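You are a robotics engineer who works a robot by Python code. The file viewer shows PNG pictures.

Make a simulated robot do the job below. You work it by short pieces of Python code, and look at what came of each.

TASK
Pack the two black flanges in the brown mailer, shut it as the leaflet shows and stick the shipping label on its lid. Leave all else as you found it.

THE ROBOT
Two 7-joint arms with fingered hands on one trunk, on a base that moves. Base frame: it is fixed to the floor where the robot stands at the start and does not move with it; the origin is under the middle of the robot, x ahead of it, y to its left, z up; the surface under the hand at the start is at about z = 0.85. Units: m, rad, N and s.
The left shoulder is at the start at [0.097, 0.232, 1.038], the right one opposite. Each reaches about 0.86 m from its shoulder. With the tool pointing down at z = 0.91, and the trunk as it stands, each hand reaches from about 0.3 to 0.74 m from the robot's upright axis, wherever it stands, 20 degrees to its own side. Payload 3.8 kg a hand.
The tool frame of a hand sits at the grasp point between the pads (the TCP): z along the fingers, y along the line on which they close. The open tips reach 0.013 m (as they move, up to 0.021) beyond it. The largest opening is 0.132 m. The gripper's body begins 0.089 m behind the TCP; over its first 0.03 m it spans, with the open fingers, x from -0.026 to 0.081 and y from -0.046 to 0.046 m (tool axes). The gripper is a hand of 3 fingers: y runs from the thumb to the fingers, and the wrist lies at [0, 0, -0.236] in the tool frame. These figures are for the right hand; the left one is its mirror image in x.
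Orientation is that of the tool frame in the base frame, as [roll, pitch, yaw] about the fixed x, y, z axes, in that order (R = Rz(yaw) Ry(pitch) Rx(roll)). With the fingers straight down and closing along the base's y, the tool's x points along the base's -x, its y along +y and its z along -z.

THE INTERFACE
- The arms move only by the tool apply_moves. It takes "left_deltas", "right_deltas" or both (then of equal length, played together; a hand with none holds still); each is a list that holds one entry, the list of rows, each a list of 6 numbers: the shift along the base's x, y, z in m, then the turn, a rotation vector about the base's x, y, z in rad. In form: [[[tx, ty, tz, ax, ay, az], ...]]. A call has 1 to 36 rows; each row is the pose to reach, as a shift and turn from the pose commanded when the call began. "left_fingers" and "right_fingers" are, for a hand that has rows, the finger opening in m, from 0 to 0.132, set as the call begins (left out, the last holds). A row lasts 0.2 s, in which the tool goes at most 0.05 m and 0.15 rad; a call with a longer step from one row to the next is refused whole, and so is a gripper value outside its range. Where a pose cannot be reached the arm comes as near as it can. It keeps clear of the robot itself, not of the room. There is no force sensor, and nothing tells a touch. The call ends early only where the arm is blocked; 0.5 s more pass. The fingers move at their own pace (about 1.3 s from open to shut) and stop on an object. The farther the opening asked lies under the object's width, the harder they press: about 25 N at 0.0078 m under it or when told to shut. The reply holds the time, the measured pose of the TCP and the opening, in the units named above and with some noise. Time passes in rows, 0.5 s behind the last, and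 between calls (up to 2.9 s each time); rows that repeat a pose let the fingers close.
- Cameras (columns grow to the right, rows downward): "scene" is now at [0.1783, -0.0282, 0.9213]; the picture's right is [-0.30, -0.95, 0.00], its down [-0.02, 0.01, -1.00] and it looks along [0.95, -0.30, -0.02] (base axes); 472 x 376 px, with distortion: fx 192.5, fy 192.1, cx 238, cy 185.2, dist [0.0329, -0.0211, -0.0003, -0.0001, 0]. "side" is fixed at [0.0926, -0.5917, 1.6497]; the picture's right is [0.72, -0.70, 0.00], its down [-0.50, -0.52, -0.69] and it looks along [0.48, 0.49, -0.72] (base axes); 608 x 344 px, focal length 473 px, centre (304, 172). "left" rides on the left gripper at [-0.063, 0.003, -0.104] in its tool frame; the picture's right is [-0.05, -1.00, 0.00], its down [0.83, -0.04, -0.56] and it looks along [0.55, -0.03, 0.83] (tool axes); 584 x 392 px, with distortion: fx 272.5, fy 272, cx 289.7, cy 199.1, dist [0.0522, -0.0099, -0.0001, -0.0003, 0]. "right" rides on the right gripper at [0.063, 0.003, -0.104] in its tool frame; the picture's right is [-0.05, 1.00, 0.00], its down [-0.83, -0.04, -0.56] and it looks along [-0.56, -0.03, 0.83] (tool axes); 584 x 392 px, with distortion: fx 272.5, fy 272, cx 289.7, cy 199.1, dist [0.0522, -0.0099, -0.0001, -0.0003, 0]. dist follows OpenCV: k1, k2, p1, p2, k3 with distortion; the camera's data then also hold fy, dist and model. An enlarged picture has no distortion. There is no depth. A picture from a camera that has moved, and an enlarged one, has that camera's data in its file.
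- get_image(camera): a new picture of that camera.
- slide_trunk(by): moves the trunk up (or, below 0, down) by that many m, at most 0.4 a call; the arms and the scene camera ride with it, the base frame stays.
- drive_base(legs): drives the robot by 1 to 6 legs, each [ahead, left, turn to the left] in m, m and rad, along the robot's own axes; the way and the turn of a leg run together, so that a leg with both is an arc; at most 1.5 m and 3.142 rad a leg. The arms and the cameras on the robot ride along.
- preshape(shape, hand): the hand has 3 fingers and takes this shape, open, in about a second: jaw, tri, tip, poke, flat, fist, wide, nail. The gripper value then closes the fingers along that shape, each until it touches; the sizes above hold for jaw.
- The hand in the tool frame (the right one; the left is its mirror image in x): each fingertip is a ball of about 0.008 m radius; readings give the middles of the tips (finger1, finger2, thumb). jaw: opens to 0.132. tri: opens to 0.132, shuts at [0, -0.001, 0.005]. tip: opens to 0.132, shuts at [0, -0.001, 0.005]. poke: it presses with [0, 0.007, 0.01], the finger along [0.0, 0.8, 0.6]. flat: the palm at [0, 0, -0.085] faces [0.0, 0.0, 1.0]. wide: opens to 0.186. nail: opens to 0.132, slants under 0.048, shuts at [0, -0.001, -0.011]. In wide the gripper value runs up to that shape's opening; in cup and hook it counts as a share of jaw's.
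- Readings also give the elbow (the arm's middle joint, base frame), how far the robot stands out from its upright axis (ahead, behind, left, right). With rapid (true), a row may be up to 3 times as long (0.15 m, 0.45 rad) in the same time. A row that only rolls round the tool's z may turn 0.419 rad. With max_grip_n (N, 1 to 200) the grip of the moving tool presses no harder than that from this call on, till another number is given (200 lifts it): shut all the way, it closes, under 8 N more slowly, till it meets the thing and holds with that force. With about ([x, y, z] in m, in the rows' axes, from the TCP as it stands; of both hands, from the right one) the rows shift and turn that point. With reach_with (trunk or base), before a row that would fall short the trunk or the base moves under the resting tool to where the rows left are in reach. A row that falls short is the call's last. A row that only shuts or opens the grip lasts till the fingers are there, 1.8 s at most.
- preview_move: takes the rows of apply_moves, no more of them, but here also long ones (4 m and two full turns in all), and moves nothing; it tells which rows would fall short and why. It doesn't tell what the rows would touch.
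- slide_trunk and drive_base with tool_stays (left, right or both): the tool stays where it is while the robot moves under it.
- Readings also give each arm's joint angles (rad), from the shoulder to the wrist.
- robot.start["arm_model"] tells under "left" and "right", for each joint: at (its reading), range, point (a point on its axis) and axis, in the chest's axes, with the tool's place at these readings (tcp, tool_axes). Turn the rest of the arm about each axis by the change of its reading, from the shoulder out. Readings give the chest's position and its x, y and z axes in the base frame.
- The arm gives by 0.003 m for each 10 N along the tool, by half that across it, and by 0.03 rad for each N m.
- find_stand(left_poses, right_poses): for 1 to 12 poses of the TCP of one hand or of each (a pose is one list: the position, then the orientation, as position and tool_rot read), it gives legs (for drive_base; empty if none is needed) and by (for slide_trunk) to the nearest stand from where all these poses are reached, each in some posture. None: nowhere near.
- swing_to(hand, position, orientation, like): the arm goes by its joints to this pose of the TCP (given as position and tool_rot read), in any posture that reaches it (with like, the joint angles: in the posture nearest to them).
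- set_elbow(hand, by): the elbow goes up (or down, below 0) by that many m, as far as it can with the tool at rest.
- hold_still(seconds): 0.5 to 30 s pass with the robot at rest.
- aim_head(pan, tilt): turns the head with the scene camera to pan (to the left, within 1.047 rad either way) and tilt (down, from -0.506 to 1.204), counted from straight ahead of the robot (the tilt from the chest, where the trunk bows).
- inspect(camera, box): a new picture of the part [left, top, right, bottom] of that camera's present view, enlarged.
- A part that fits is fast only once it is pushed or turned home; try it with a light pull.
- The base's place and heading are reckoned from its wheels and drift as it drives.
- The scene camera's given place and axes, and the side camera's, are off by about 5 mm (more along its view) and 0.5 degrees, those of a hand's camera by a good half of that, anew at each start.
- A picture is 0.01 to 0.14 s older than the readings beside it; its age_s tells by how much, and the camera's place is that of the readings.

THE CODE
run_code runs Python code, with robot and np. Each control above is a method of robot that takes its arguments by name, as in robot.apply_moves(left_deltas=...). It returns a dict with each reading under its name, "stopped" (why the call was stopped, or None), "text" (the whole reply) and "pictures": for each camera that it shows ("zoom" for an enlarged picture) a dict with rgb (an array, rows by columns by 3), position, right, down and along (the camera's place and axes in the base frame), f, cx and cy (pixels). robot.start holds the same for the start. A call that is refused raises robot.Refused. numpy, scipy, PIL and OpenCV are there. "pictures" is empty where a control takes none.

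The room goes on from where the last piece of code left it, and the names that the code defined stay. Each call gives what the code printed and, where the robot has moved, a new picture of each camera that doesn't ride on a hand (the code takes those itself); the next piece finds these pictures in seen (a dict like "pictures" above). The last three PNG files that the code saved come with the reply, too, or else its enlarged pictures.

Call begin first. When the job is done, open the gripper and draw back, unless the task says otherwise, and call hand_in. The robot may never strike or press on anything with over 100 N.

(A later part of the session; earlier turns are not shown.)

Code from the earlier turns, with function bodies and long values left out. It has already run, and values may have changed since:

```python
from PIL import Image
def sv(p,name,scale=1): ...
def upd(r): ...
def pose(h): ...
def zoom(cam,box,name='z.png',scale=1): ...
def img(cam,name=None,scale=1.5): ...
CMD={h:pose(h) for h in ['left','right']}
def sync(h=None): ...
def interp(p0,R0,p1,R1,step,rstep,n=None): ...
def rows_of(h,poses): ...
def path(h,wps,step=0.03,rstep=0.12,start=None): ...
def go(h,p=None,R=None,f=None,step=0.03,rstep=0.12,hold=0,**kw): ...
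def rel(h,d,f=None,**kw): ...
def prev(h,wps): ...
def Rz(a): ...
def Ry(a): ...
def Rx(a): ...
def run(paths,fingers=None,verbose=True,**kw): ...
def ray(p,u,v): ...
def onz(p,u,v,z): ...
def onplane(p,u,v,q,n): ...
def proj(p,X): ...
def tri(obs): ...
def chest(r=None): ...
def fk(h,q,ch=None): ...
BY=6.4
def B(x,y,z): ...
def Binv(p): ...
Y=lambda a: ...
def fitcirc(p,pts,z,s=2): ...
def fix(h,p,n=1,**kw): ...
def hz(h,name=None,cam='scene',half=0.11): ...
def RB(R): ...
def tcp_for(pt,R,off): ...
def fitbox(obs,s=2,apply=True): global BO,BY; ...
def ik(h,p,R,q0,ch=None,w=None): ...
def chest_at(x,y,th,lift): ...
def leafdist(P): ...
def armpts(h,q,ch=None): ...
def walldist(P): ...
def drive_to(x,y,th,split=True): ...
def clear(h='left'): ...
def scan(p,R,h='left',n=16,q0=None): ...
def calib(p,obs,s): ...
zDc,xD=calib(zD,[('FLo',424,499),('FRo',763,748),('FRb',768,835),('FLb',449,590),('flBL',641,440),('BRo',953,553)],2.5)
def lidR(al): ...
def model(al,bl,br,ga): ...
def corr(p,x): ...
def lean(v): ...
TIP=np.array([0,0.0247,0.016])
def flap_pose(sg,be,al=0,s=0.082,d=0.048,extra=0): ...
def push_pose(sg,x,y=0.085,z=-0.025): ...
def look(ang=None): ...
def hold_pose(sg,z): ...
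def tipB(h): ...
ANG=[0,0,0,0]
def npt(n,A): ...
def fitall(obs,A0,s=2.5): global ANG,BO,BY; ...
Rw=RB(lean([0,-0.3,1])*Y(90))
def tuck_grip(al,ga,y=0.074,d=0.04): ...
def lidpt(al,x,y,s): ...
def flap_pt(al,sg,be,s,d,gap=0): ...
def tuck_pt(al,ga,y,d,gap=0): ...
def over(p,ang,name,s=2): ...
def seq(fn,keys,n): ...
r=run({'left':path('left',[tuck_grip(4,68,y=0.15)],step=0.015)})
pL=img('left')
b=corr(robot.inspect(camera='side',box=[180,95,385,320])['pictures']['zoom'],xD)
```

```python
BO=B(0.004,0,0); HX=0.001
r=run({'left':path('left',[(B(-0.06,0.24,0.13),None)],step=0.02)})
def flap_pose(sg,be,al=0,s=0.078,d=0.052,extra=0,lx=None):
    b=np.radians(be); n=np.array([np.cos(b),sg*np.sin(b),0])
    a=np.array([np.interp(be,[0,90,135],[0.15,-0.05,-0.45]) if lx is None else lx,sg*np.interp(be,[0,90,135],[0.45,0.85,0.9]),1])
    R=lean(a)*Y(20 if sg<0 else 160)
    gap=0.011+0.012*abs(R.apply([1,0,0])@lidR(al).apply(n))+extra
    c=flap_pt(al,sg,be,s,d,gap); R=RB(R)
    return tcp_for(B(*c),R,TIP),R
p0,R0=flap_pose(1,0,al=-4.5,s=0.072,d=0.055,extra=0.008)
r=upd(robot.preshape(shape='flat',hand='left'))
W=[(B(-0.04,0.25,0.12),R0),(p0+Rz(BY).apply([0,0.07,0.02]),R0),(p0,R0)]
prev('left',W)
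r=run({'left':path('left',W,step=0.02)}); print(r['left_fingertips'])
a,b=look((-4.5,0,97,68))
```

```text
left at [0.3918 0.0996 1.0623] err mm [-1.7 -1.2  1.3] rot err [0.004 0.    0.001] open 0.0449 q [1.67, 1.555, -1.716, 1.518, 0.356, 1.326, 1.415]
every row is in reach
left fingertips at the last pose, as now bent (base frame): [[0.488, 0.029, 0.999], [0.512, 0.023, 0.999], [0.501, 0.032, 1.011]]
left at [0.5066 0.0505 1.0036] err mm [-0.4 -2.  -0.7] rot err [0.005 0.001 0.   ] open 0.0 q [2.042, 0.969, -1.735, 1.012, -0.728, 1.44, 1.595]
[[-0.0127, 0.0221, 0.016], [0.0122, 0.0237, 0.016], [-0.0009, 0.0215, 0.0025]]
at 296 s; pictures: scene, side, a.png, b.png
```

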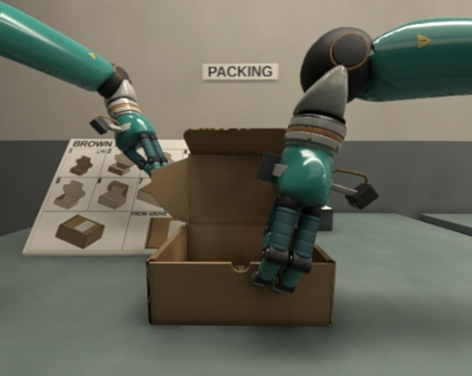

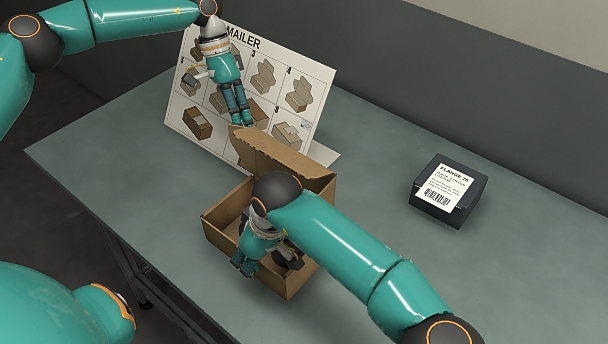

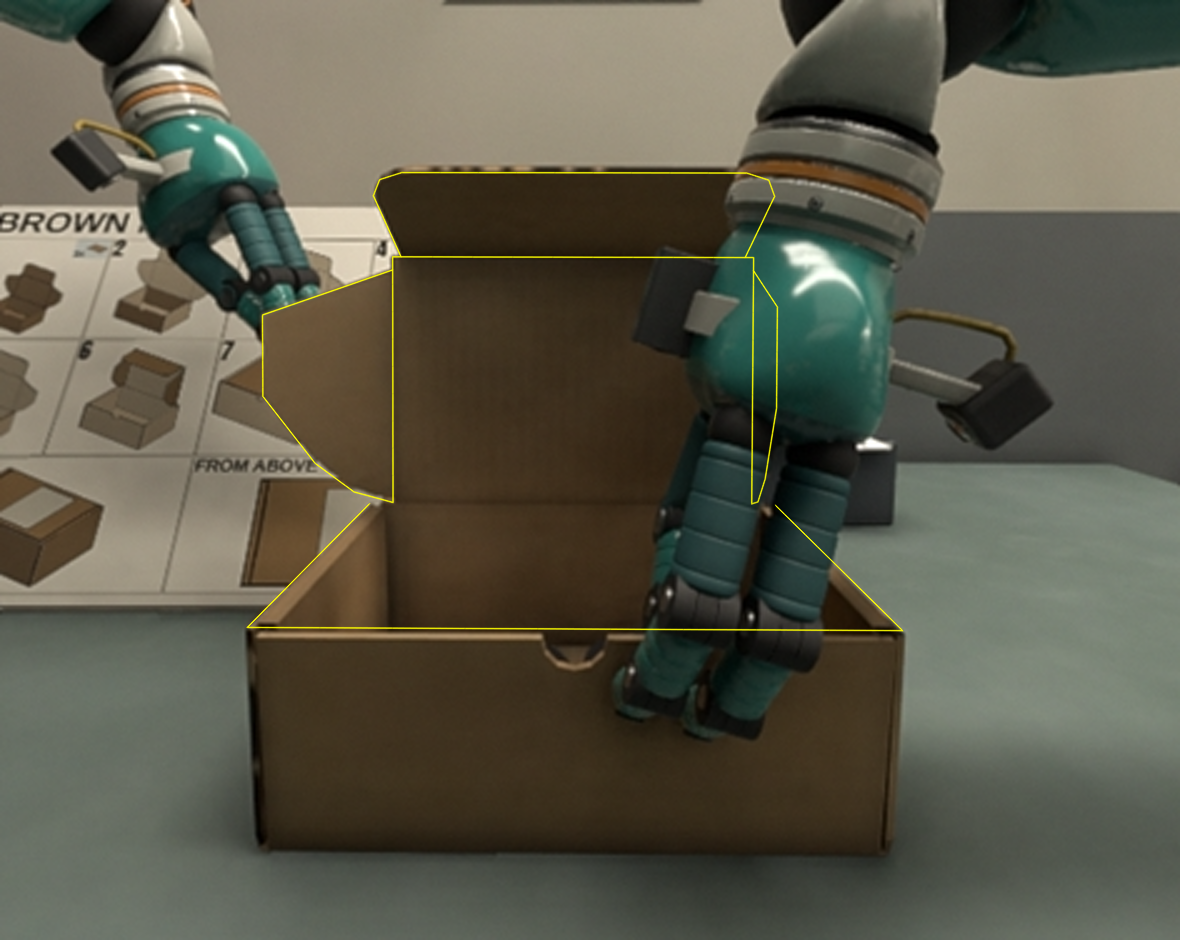

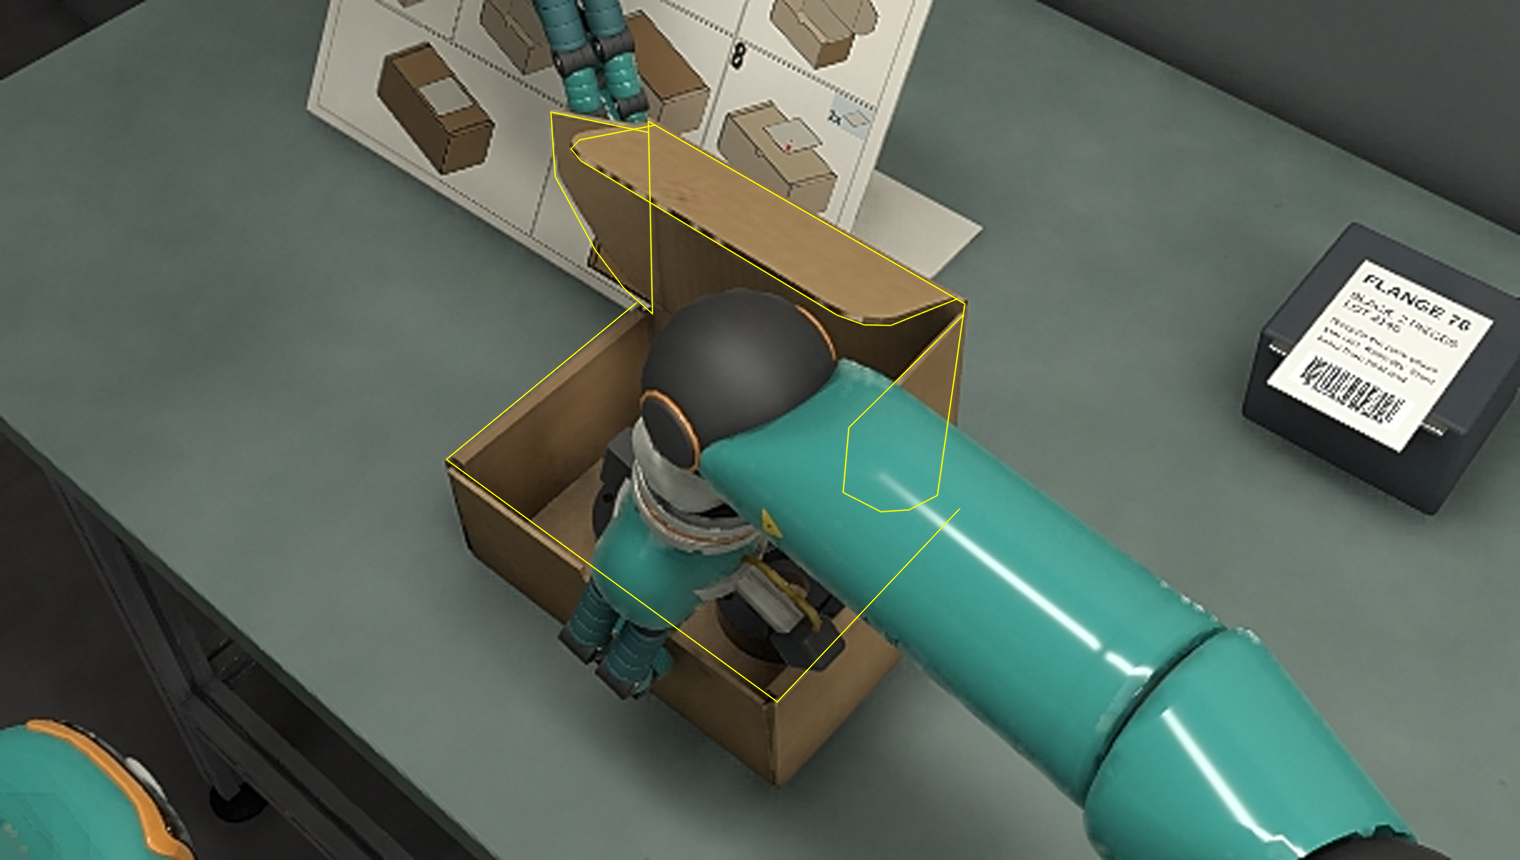

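```python
r=run({'left':seq(lambda al,be:flap_pose(1,be,al=al,s=0.072,d=0.055),[(-4.5,-3),(1,50)],11)}); print(r['right_position'],r['right_fingertips'])
a,b=look((3,45,97,66))
```

```text
left at [0.4366 0.0369 1.0044] err mm [-1.6  0.1  1.9] rot err [ 0.003 -0.003  0.001] open 0.0 q [2.098, 1.321, -1.766, 1.597, -0.688, 1.087, 1.676]
[0.3476, -0.1787, 0.9159] [[0.012, 0.009, 0.0033], [-0.0117, 0.0089, 0.0039], [-0.0004, -0.0046, 0.0034]]
at 298 s; pictures: scene, side, a.png, b.png
```

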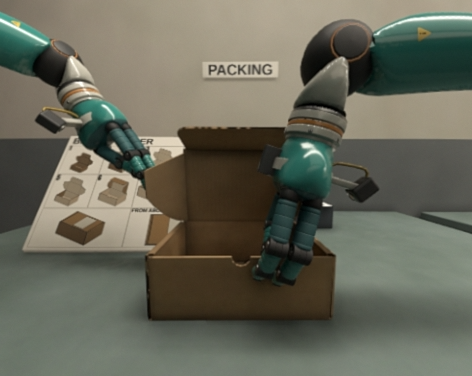

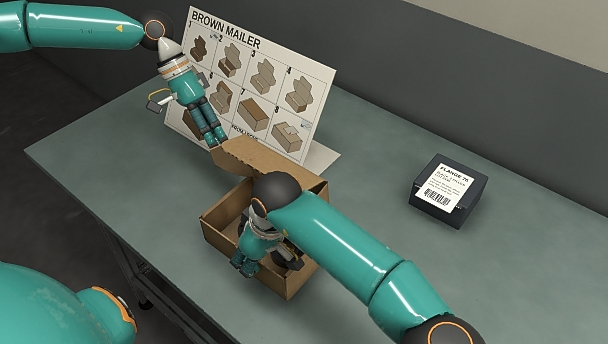

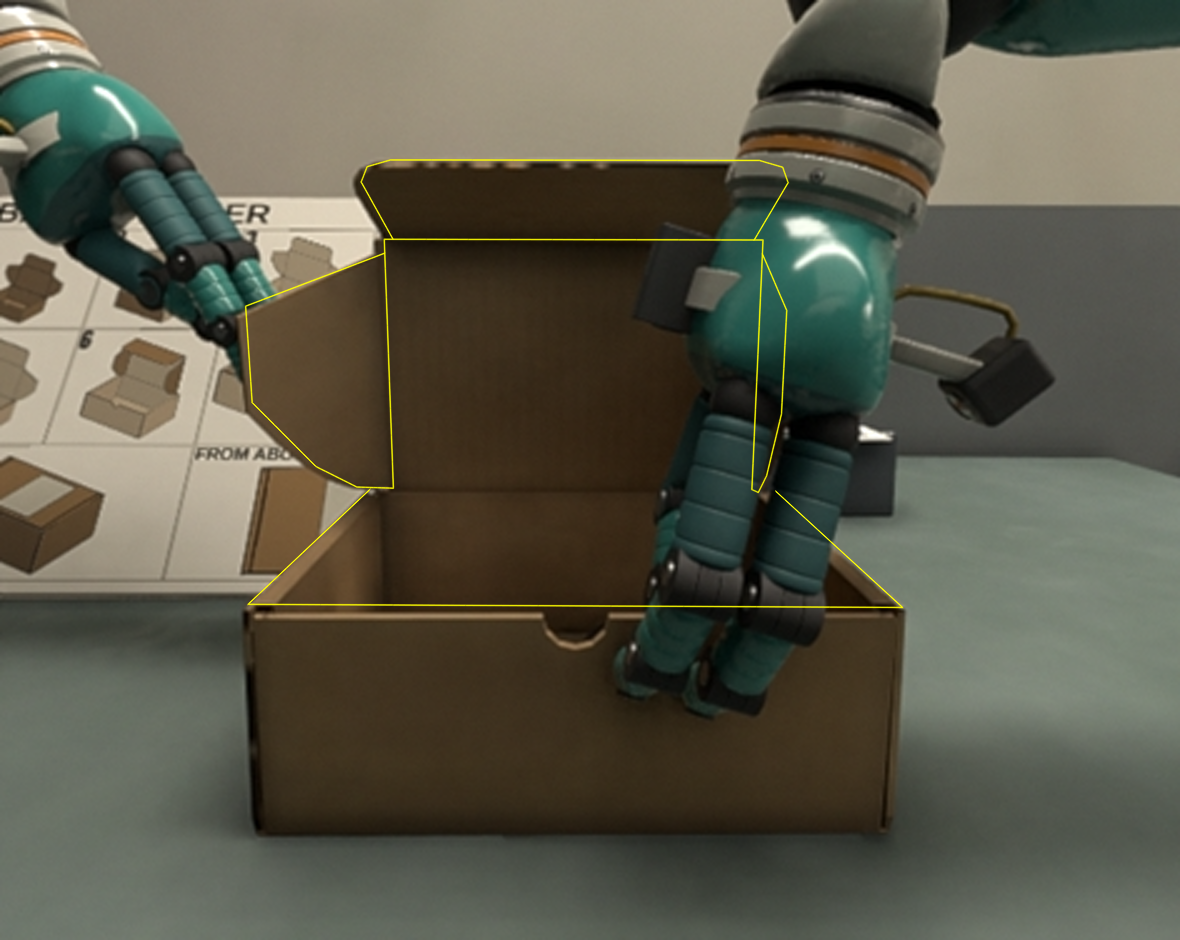

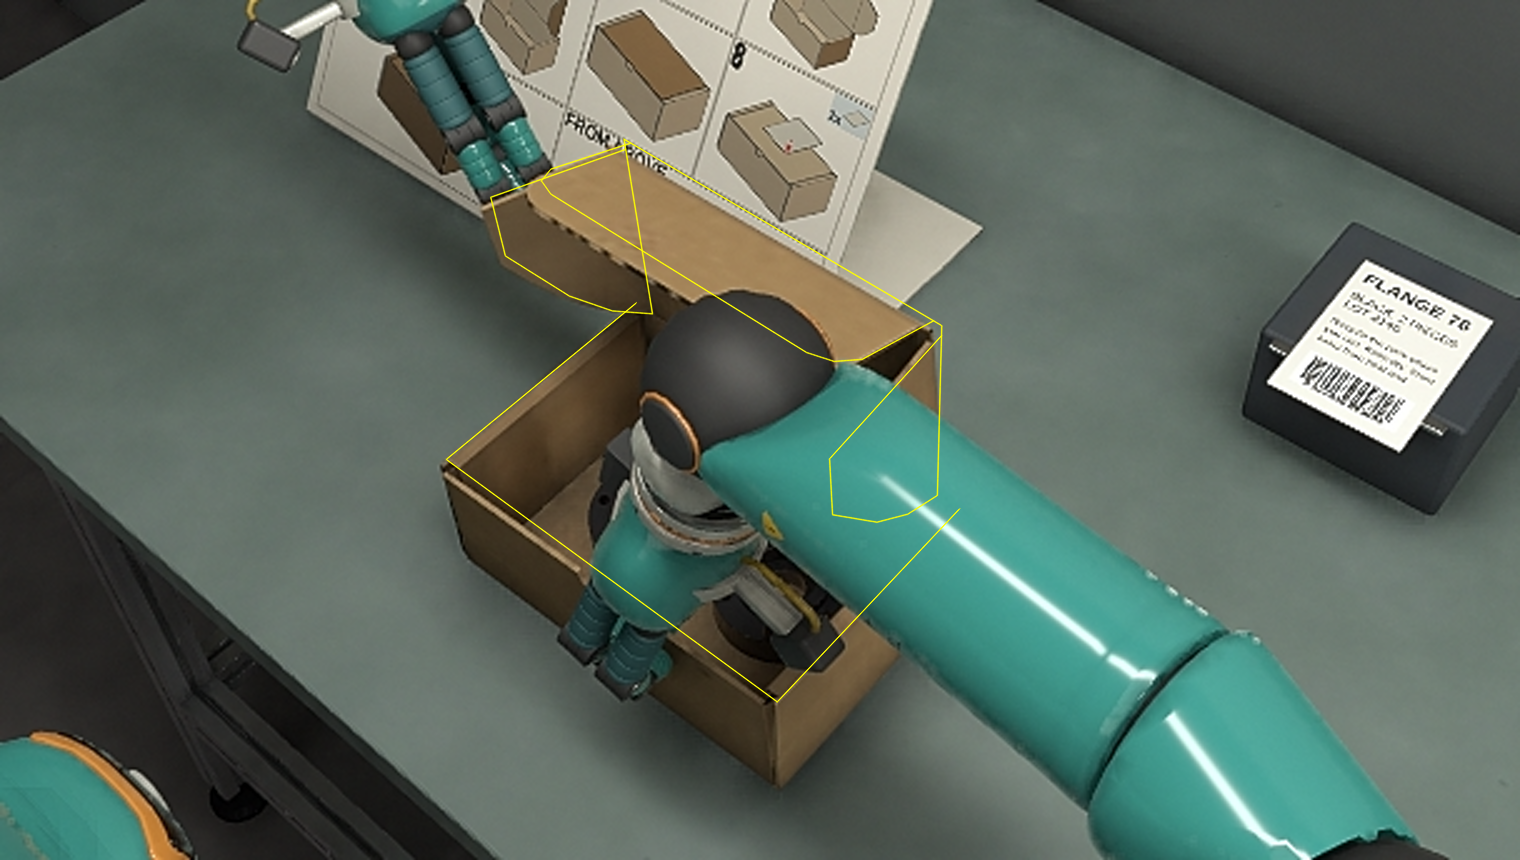

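```python
BO=B(-0.003,0,0); BY+=0.7; HX=0.0
r=run({'left':seq(lambda al,be,s:flap_pose(1,be,al=al,s=s,d=0.053),[(1,50,0.072),(1,78,0.075),(0,104,0.078)],11)}); print(r['right_position'])
a,b=look((0,98,97,67)); Image.open('a.png').save('c.png')
r=run({'left':seq(lambda al,be,s:flap_pose(1,be,al=al,s=s,d=0.053),[(0,104,0.078),(-2,40,0.078)],8)})
a,b=look((-2,58,97,67))
```

```text
left at [ 0.4121 -0.0116  1.0085] err mm [-3.  -0.4  1.5] rot err [ 0.001 -0.     0.002] open 0.0 q [2.112, 1.438, -1.768, 1.93, -0.805, 0.726, 1.826]
[0.3476, -0.1787, 0.9159]
left at [0.4447 0.041  1.011 ] err mm [-2.2 -1.1  0.5] rot err [-0.    -0.001 -0.   ] open 0.0 q [2.101, 1.285, -1.747, 1.529, -0.698, 1.152, 1.698]
at 303 s; pictures: scene, side, c.png, a.png, b.png
```

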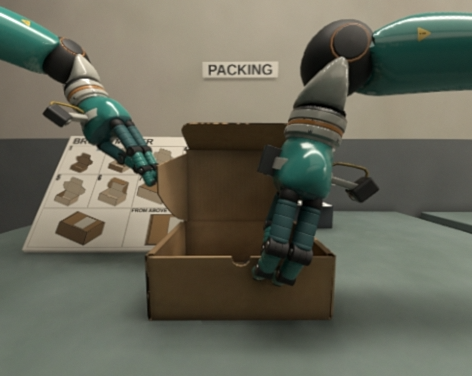

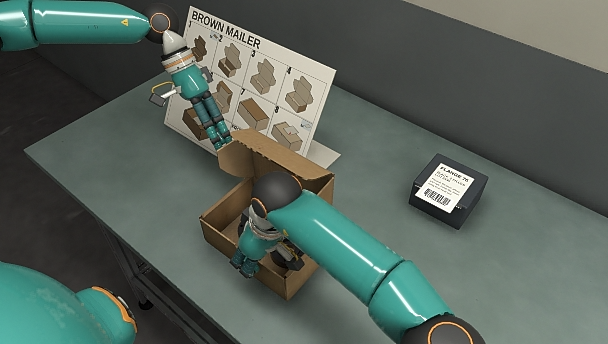

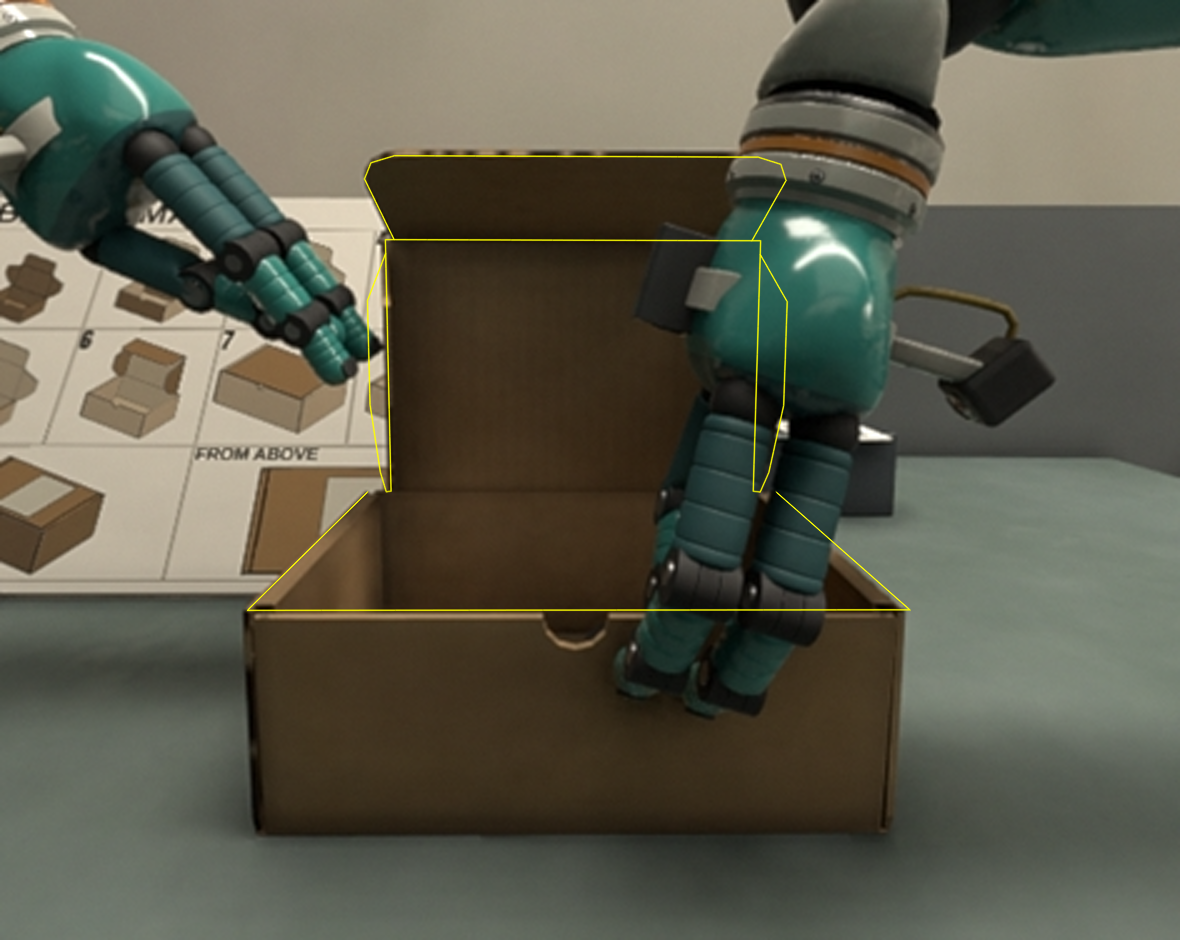

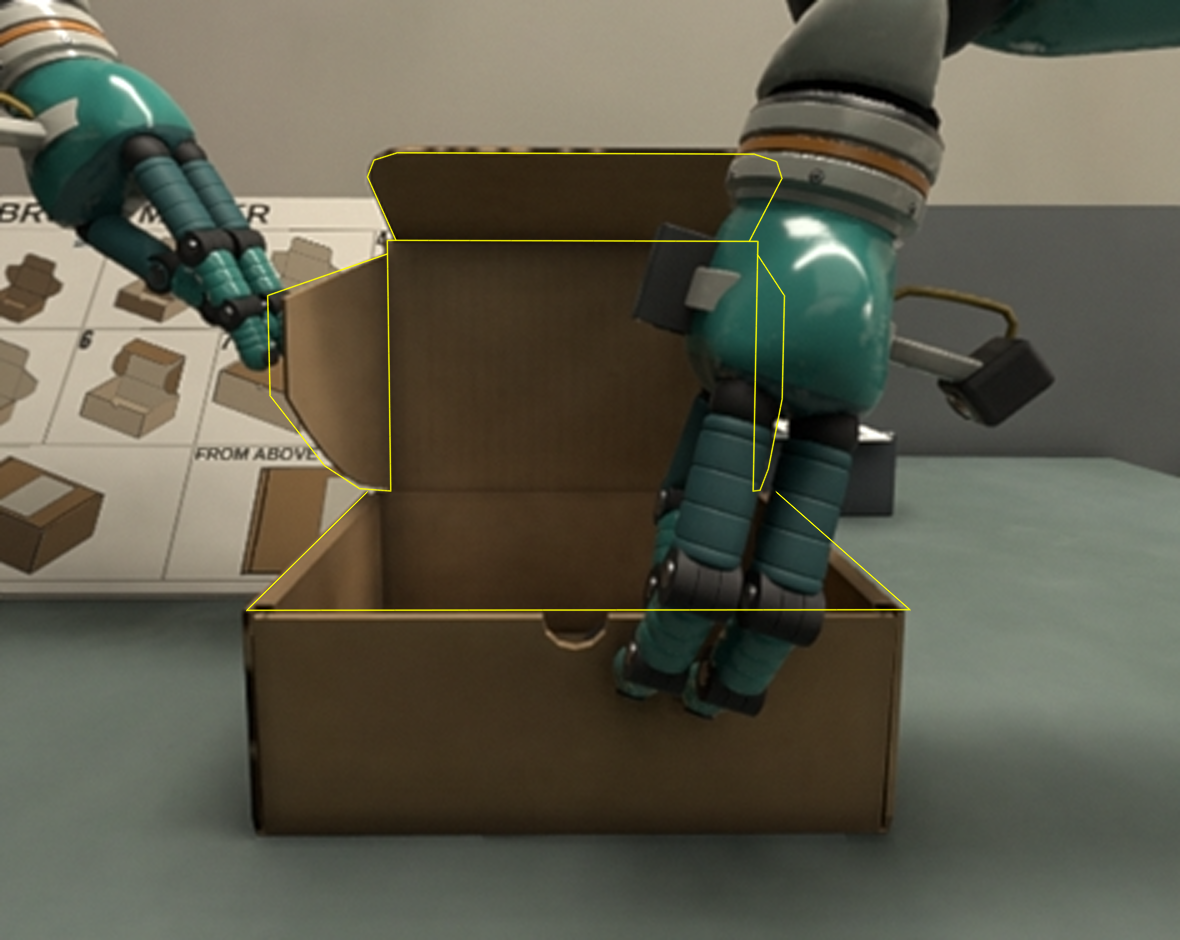

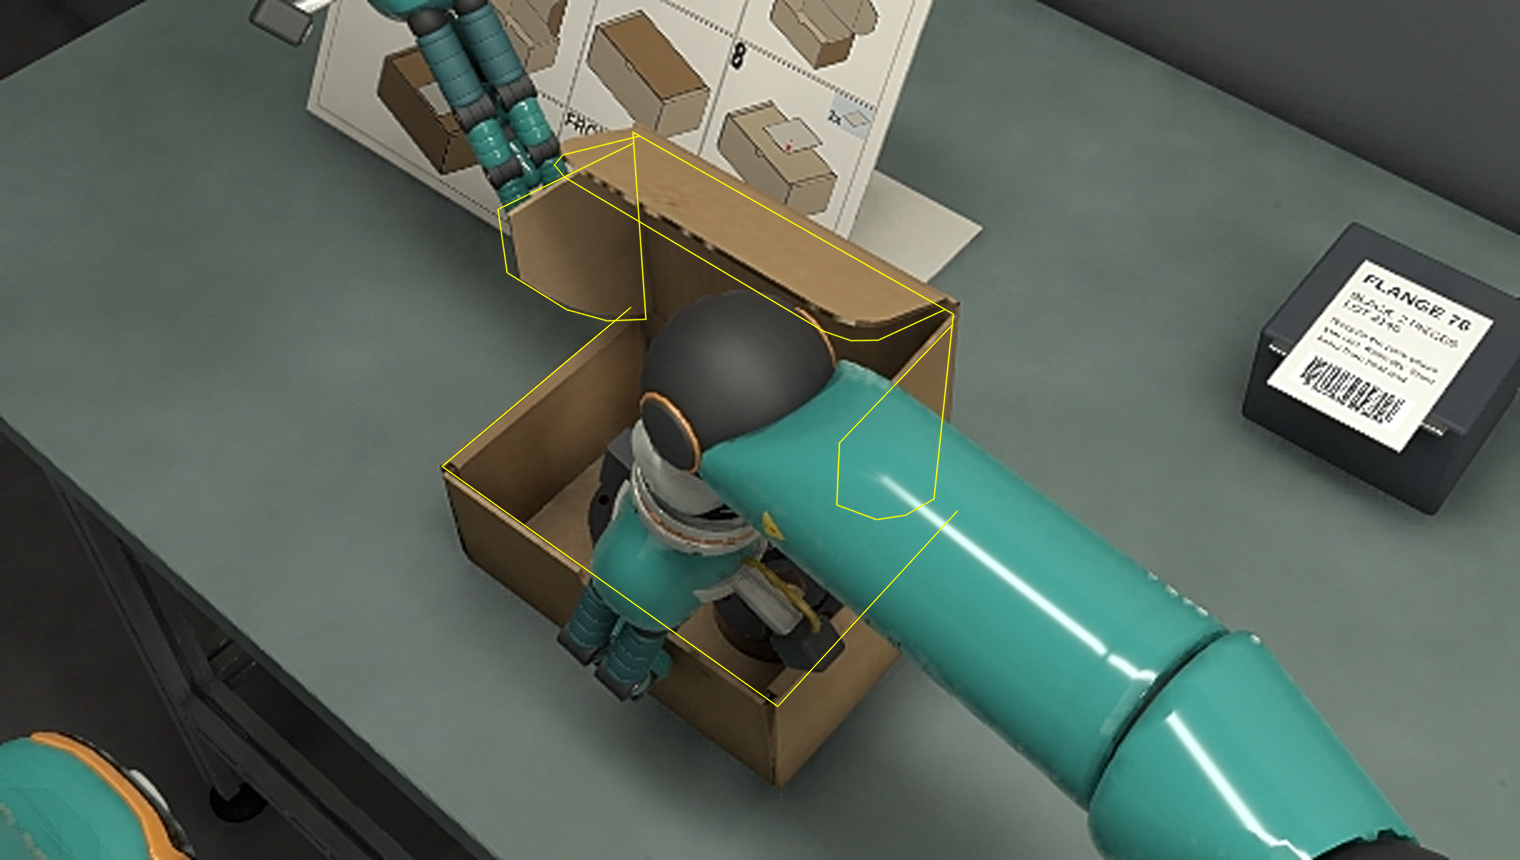

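```python
z1=robot.inspect(camera='side',box=[190,200,300,310])['pictures']['zoom']
r=go('right',CMD['right'][0]+Rz(BY).apply([0.003,0,-0.001]))
z2=robot.inspect(camera='side',box=[190,200,300,310])['pictures']['zoom']
r=go('right',f=0.035,hold=2)
r=run({'right':path('right',[(B(-0.135,-0.04,0.04),Rw),(B(-0.15,-0.17,0.10),None)],step=0.015)})
z3=robot.inspect(camera='side',box=[190,200,300,310])['pictures']['zoom']
Image.fromarray(np.hstack([z['rgb'][:,130:480] for z in [z1,z2,z3]])).resize((1575,516),Image.LANCZOS).save('c.png')
a,b=look((-3,68,97,67))
```

```text
right at [ 0.3495 -0.178   0.9154] err mm [-2.8  0.4  4.4] rot err [-0.002  0.002  0.004] open 0.0016 q [1.74, 0.972, -1.267, 2.033, -1.501, 1.241, 1.422]
right at [ 0.3521 -0.1775  0.9138] err mm [-0.2  0.9  2.8] rot err [-0.004  0.     0.002] open 0.036 q [1.738, 0.97, -1.272, 2.03, -1.51, 1.239, 1.422]
right at [ 0.3532 -0.319   1.032 ] err mm [-1.1  0.1  1. ] rot err [-0.001 -0.001  0.   ] open 0.036 q [1.754, 1.438, -1.047, 2.114, -1.141, 1.431, 1.11]
at 309 s; pictures: scene, side, c.png, a.png, b.png
```

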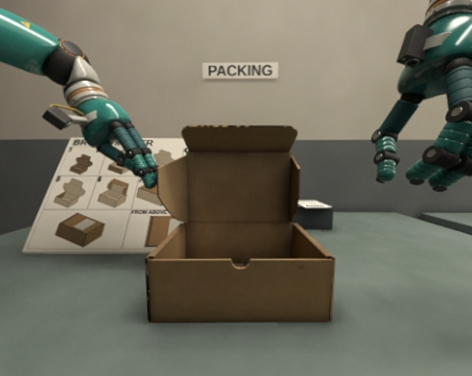

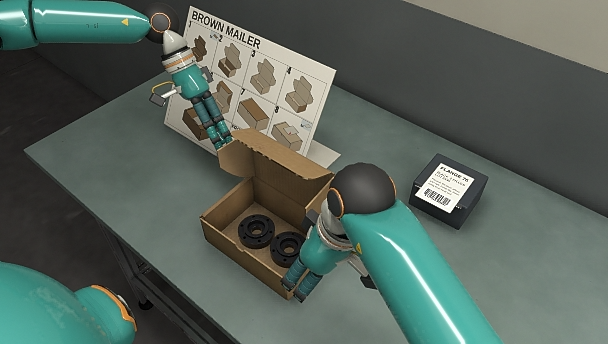

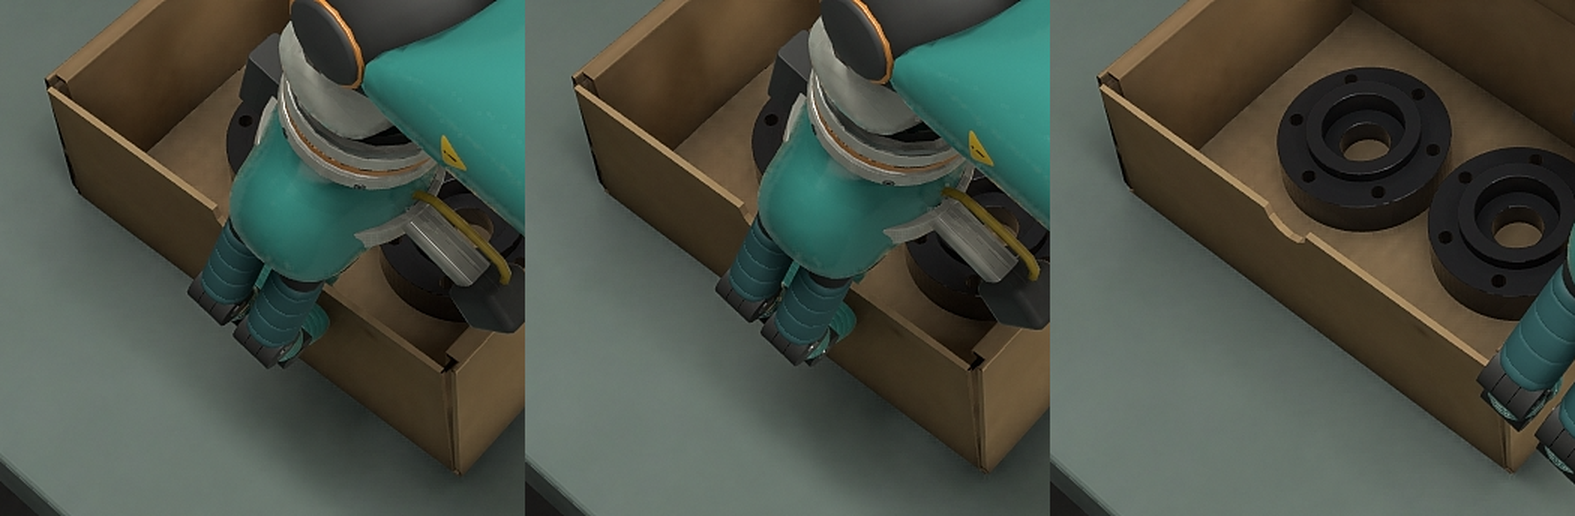

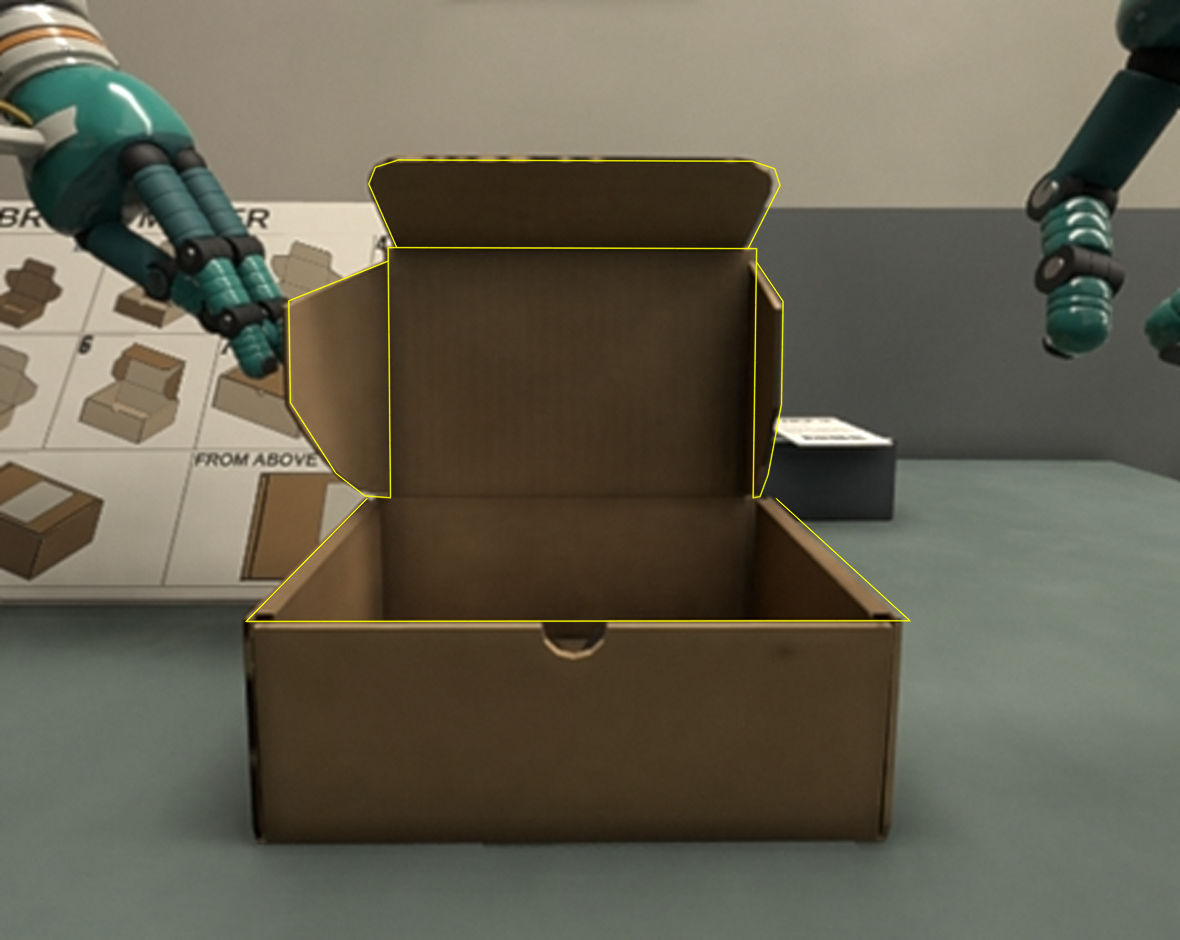

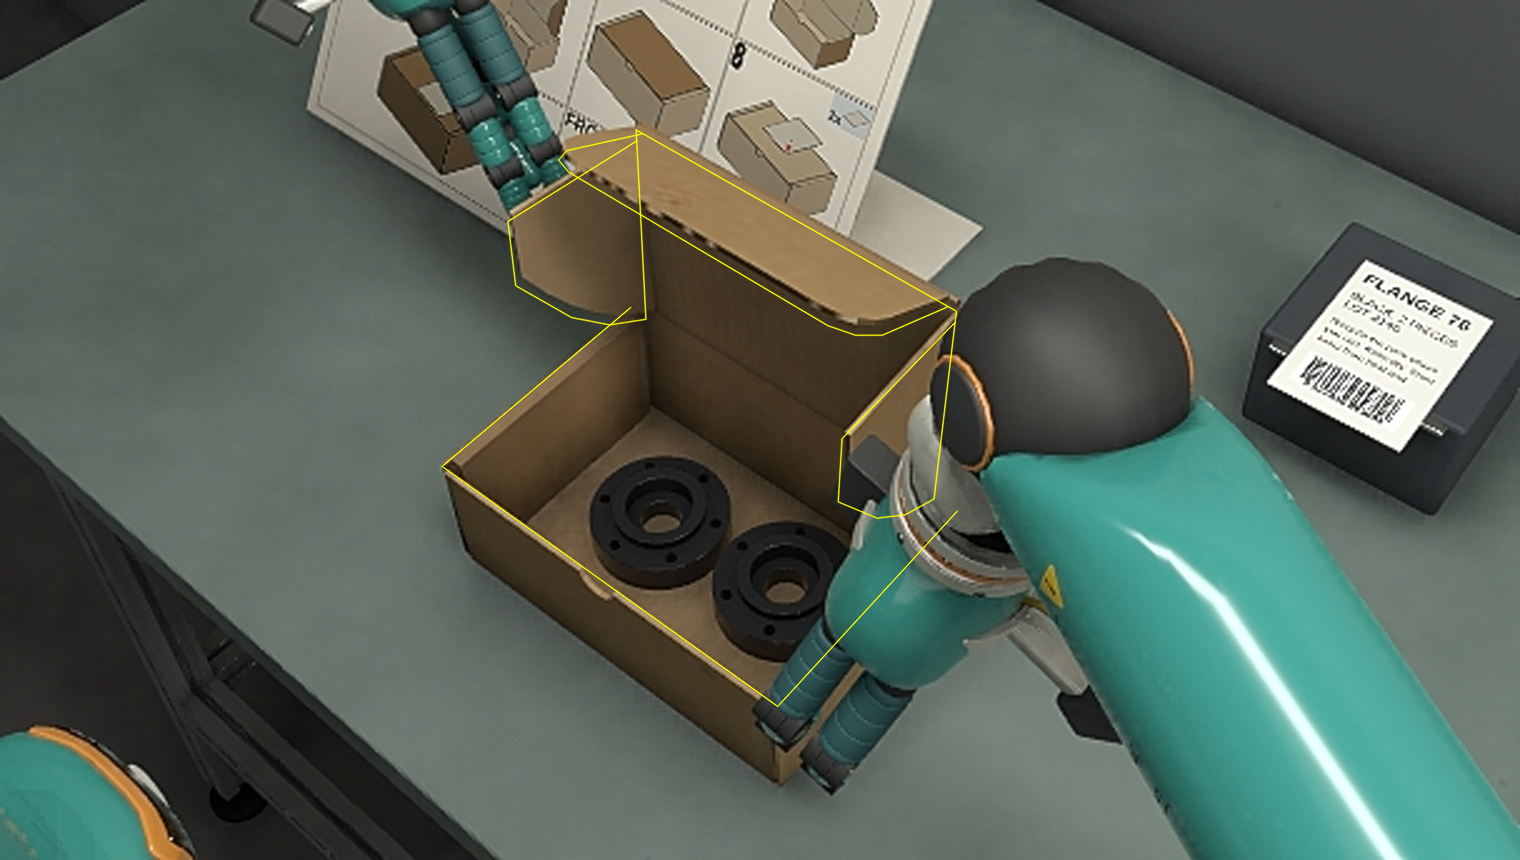

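```python
r=run({'right':path('right',[(B(-0.10,-0.22,0.16),RB(Y(90)))],step=0.02)})
r=upd(robot.preshape(shape='flat',hand='right'))
def tuck_press(al,ga,d=0.025,y=-0.01,extra=0,ln=None):
    if ln is None: ln=max(0,0.5*al)
    R=RB(Ry(-ln)*Y(90)); c=tuck_pt(al,ga,y,d,0.011+extra)
    return tcp_for(B(*c),R,TIP),R
prev('right',[tuck_press(-3,67,extra=0.03),tuck_press(0,88),tuck_press(25,88),tuck_press(45,88),tuck_press(58,112,d=0.04,ln=40),tuck_press(68,112,d=0.03,ln=42)])
prev('left',[flap_pose(1,95,al=0),flap_pose(1,95,al=25,s=0.085,d=0.047),flap_pose(1,95,al=45,s=0.085,d=0.045)])
a,b=look(None)
```

```text
right at [ 0.4096 -0.3618  1.0916] err mm [-1.1  0.   0.6] rot err [-0.     0.003 -0.002] open 0.036 q [1.948, 1.288, -1.11, 1.812, -1.223, 1.824, 1.016]
every row is in reach
right fingertips at the last pose, as now bent (base frame): [[0.351, -0.171, 0.953], [0.347, -0.147, 0.952], [0.342, -0.16, 0.964]]
every row is in reach
left fingertips at the last pose, as now bent (base frame): [[0.361, -0.036, 0.954], [0.384, -0.039, 0.962], [0.371, -0.027, 0.967]]
at 311 s; pictures: scene, side, a.png, b.png
```

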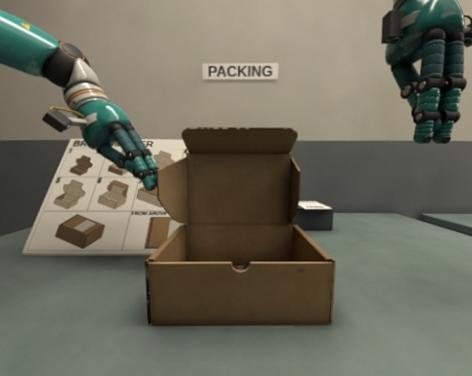

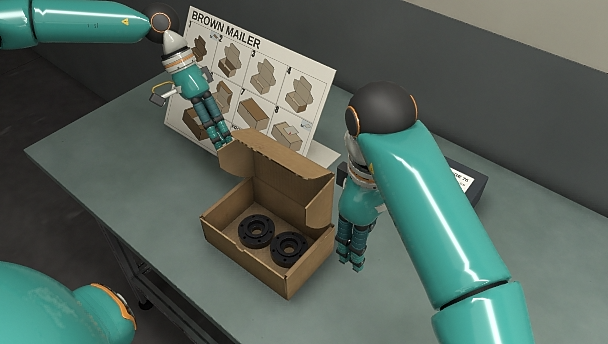

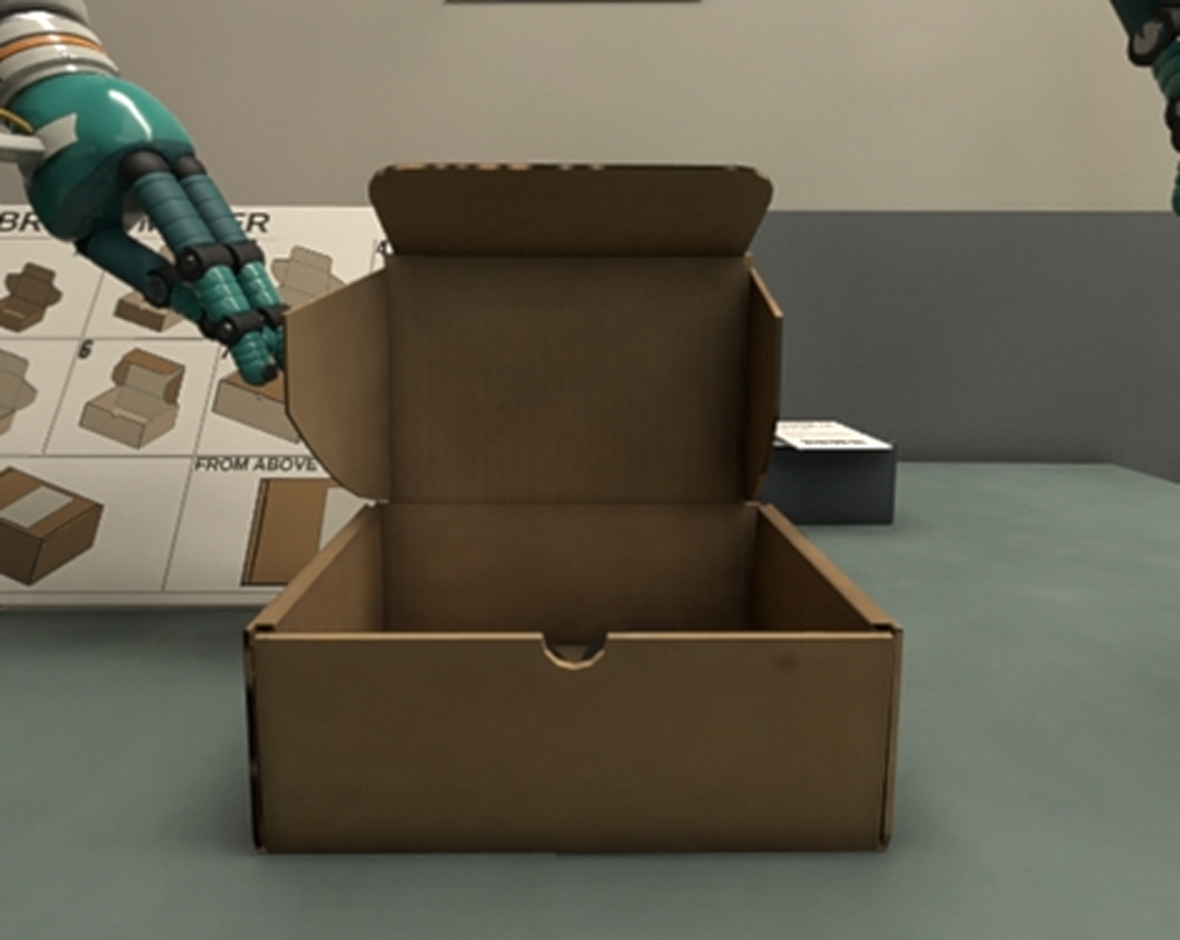

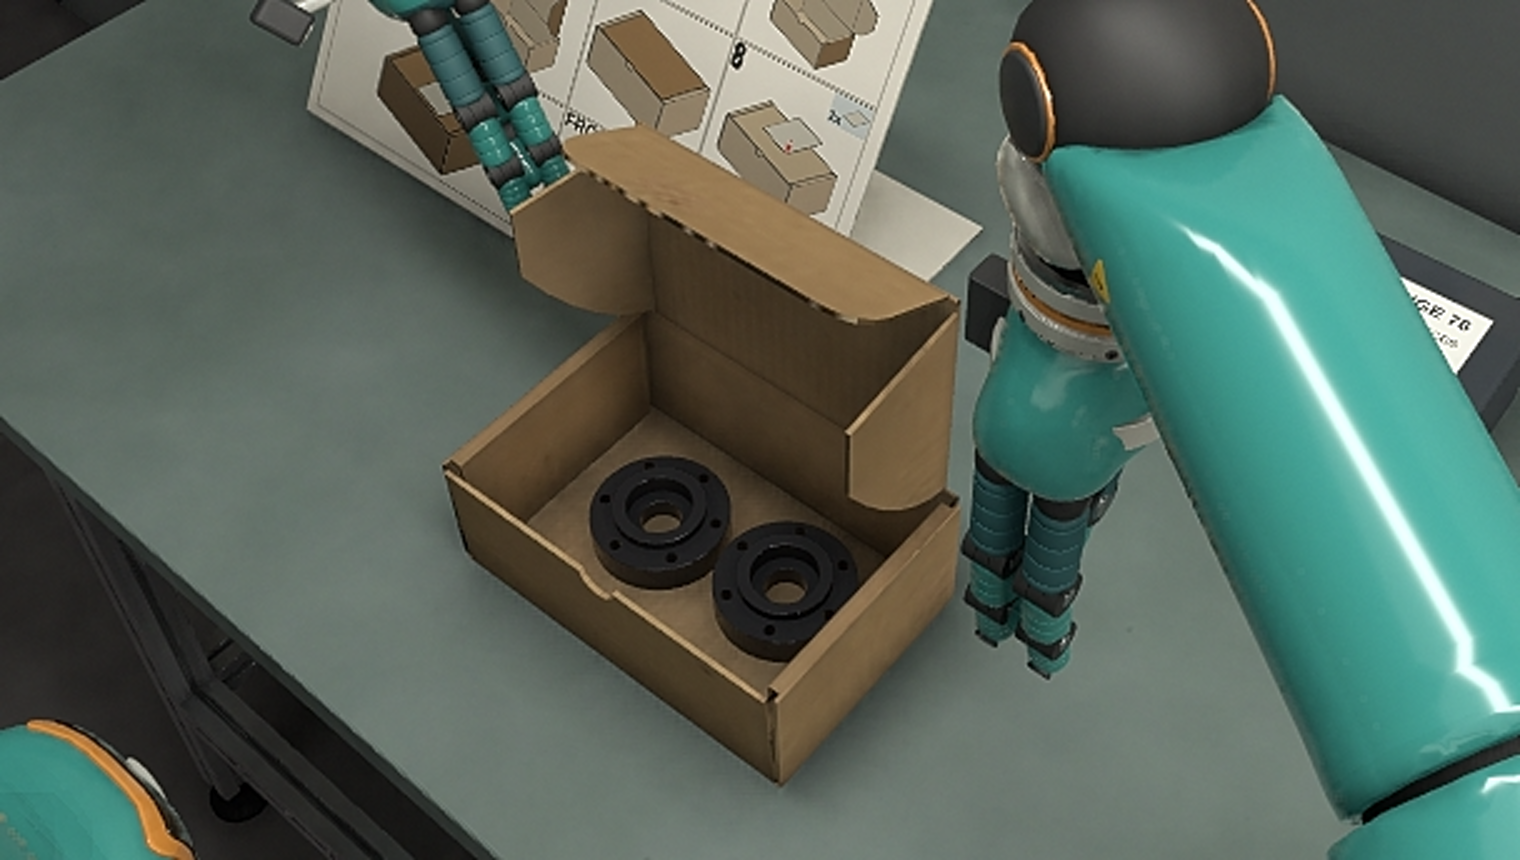

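```python
HX=0.001
fitall([(a,'FLo',243,630),(a,'FRo',903,630),(a,'FLb',253,850),(a,'FRb',891,848),(a,'lidTR',752,254),(a,'lidTL',387,254),(a,'fR4',778,316),(a,'fL4',289,314),(a,'fL3',290,412),(a,'tuckM',571,169),(b,'FLo',443,463),(b,'FRo',777,698),(b,'FRb',781,784),(b,'BRo',959,503),(b,'flBL',651,405),(b,'lidTR',958,303),(b,'fR4',848,433),(b,'fR3',848,492),(b,'fL4',512,213),(b,'fL3',522,277)],[-3,68,97,67])
al0,g0=ANG[0],ANG[3]
r=run({'right':path('right',[(tuck_press(al0,g0,extra=0.035)[0]+Rz(BY).apply([0,-0.15,0.01]),None),tuck_press(al0,g0,extra=0.035),tuck_press(al0,g0,extra=0.004)],step=0.02)})
r=run({'right':seq(lambda al,ga:tuck_press(al,ga),[(al0,g0),(2,90)],5)}); print(r['right_fingertips'])
a,b=look((2,ANG[1],ANG[2],88)); pL=img('left'); over(pL,(2,ANG[1],ANG[2],88),'c.png',2);Image.open('a.png').save('a.png');Image.open('b.png').save('b.png')
```

```text
box [ 0.4826 -0.1281  7.8738] ang [-3.  68.  95.6 66.6] res [ 0.8 -1.  -1.  -1.4  0.8  0.2 -0.8 -0.1 -0.4  0.5 -0.2  0.1  0.8 -2.8
 -0.3 -2.3 -0.1 -1.3  0.2 -0.   0.3 -0.9  0.8  0.5  0.4  0.3 -0.4  0.7
  0.7 -0.5  0.1  0.3 -0.3 -0.2 -1.9  1.5 -0.5  0.8 -1.4  0.9]
right at [ 0.5022 -0.1389  1.1042] err mm [ 1.3 -2.2  0.8] rot err [ 0.    -0.001  0.004] open 0.0 q [2.251, 0.527, -1.414, 0.89, -1.232, 1.765, 0.85]
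right at [ 0.4789 -0.1409  1.0919] err mm [-0.7 -1.2  2.4] rot err [-0.004  0.     0.001] open 0.0 q [2.232, 0.607, -1.407, 1.107, -1.229, 1.71, 0.981]
[[0.0117, 0.0224, 0.016], [-0.0124, 0.0223, 0.0156], [-0.0002, 0.0204, 0.002]]
at 317 s; pictures: scene, side, c.png, a.png, b.png
```

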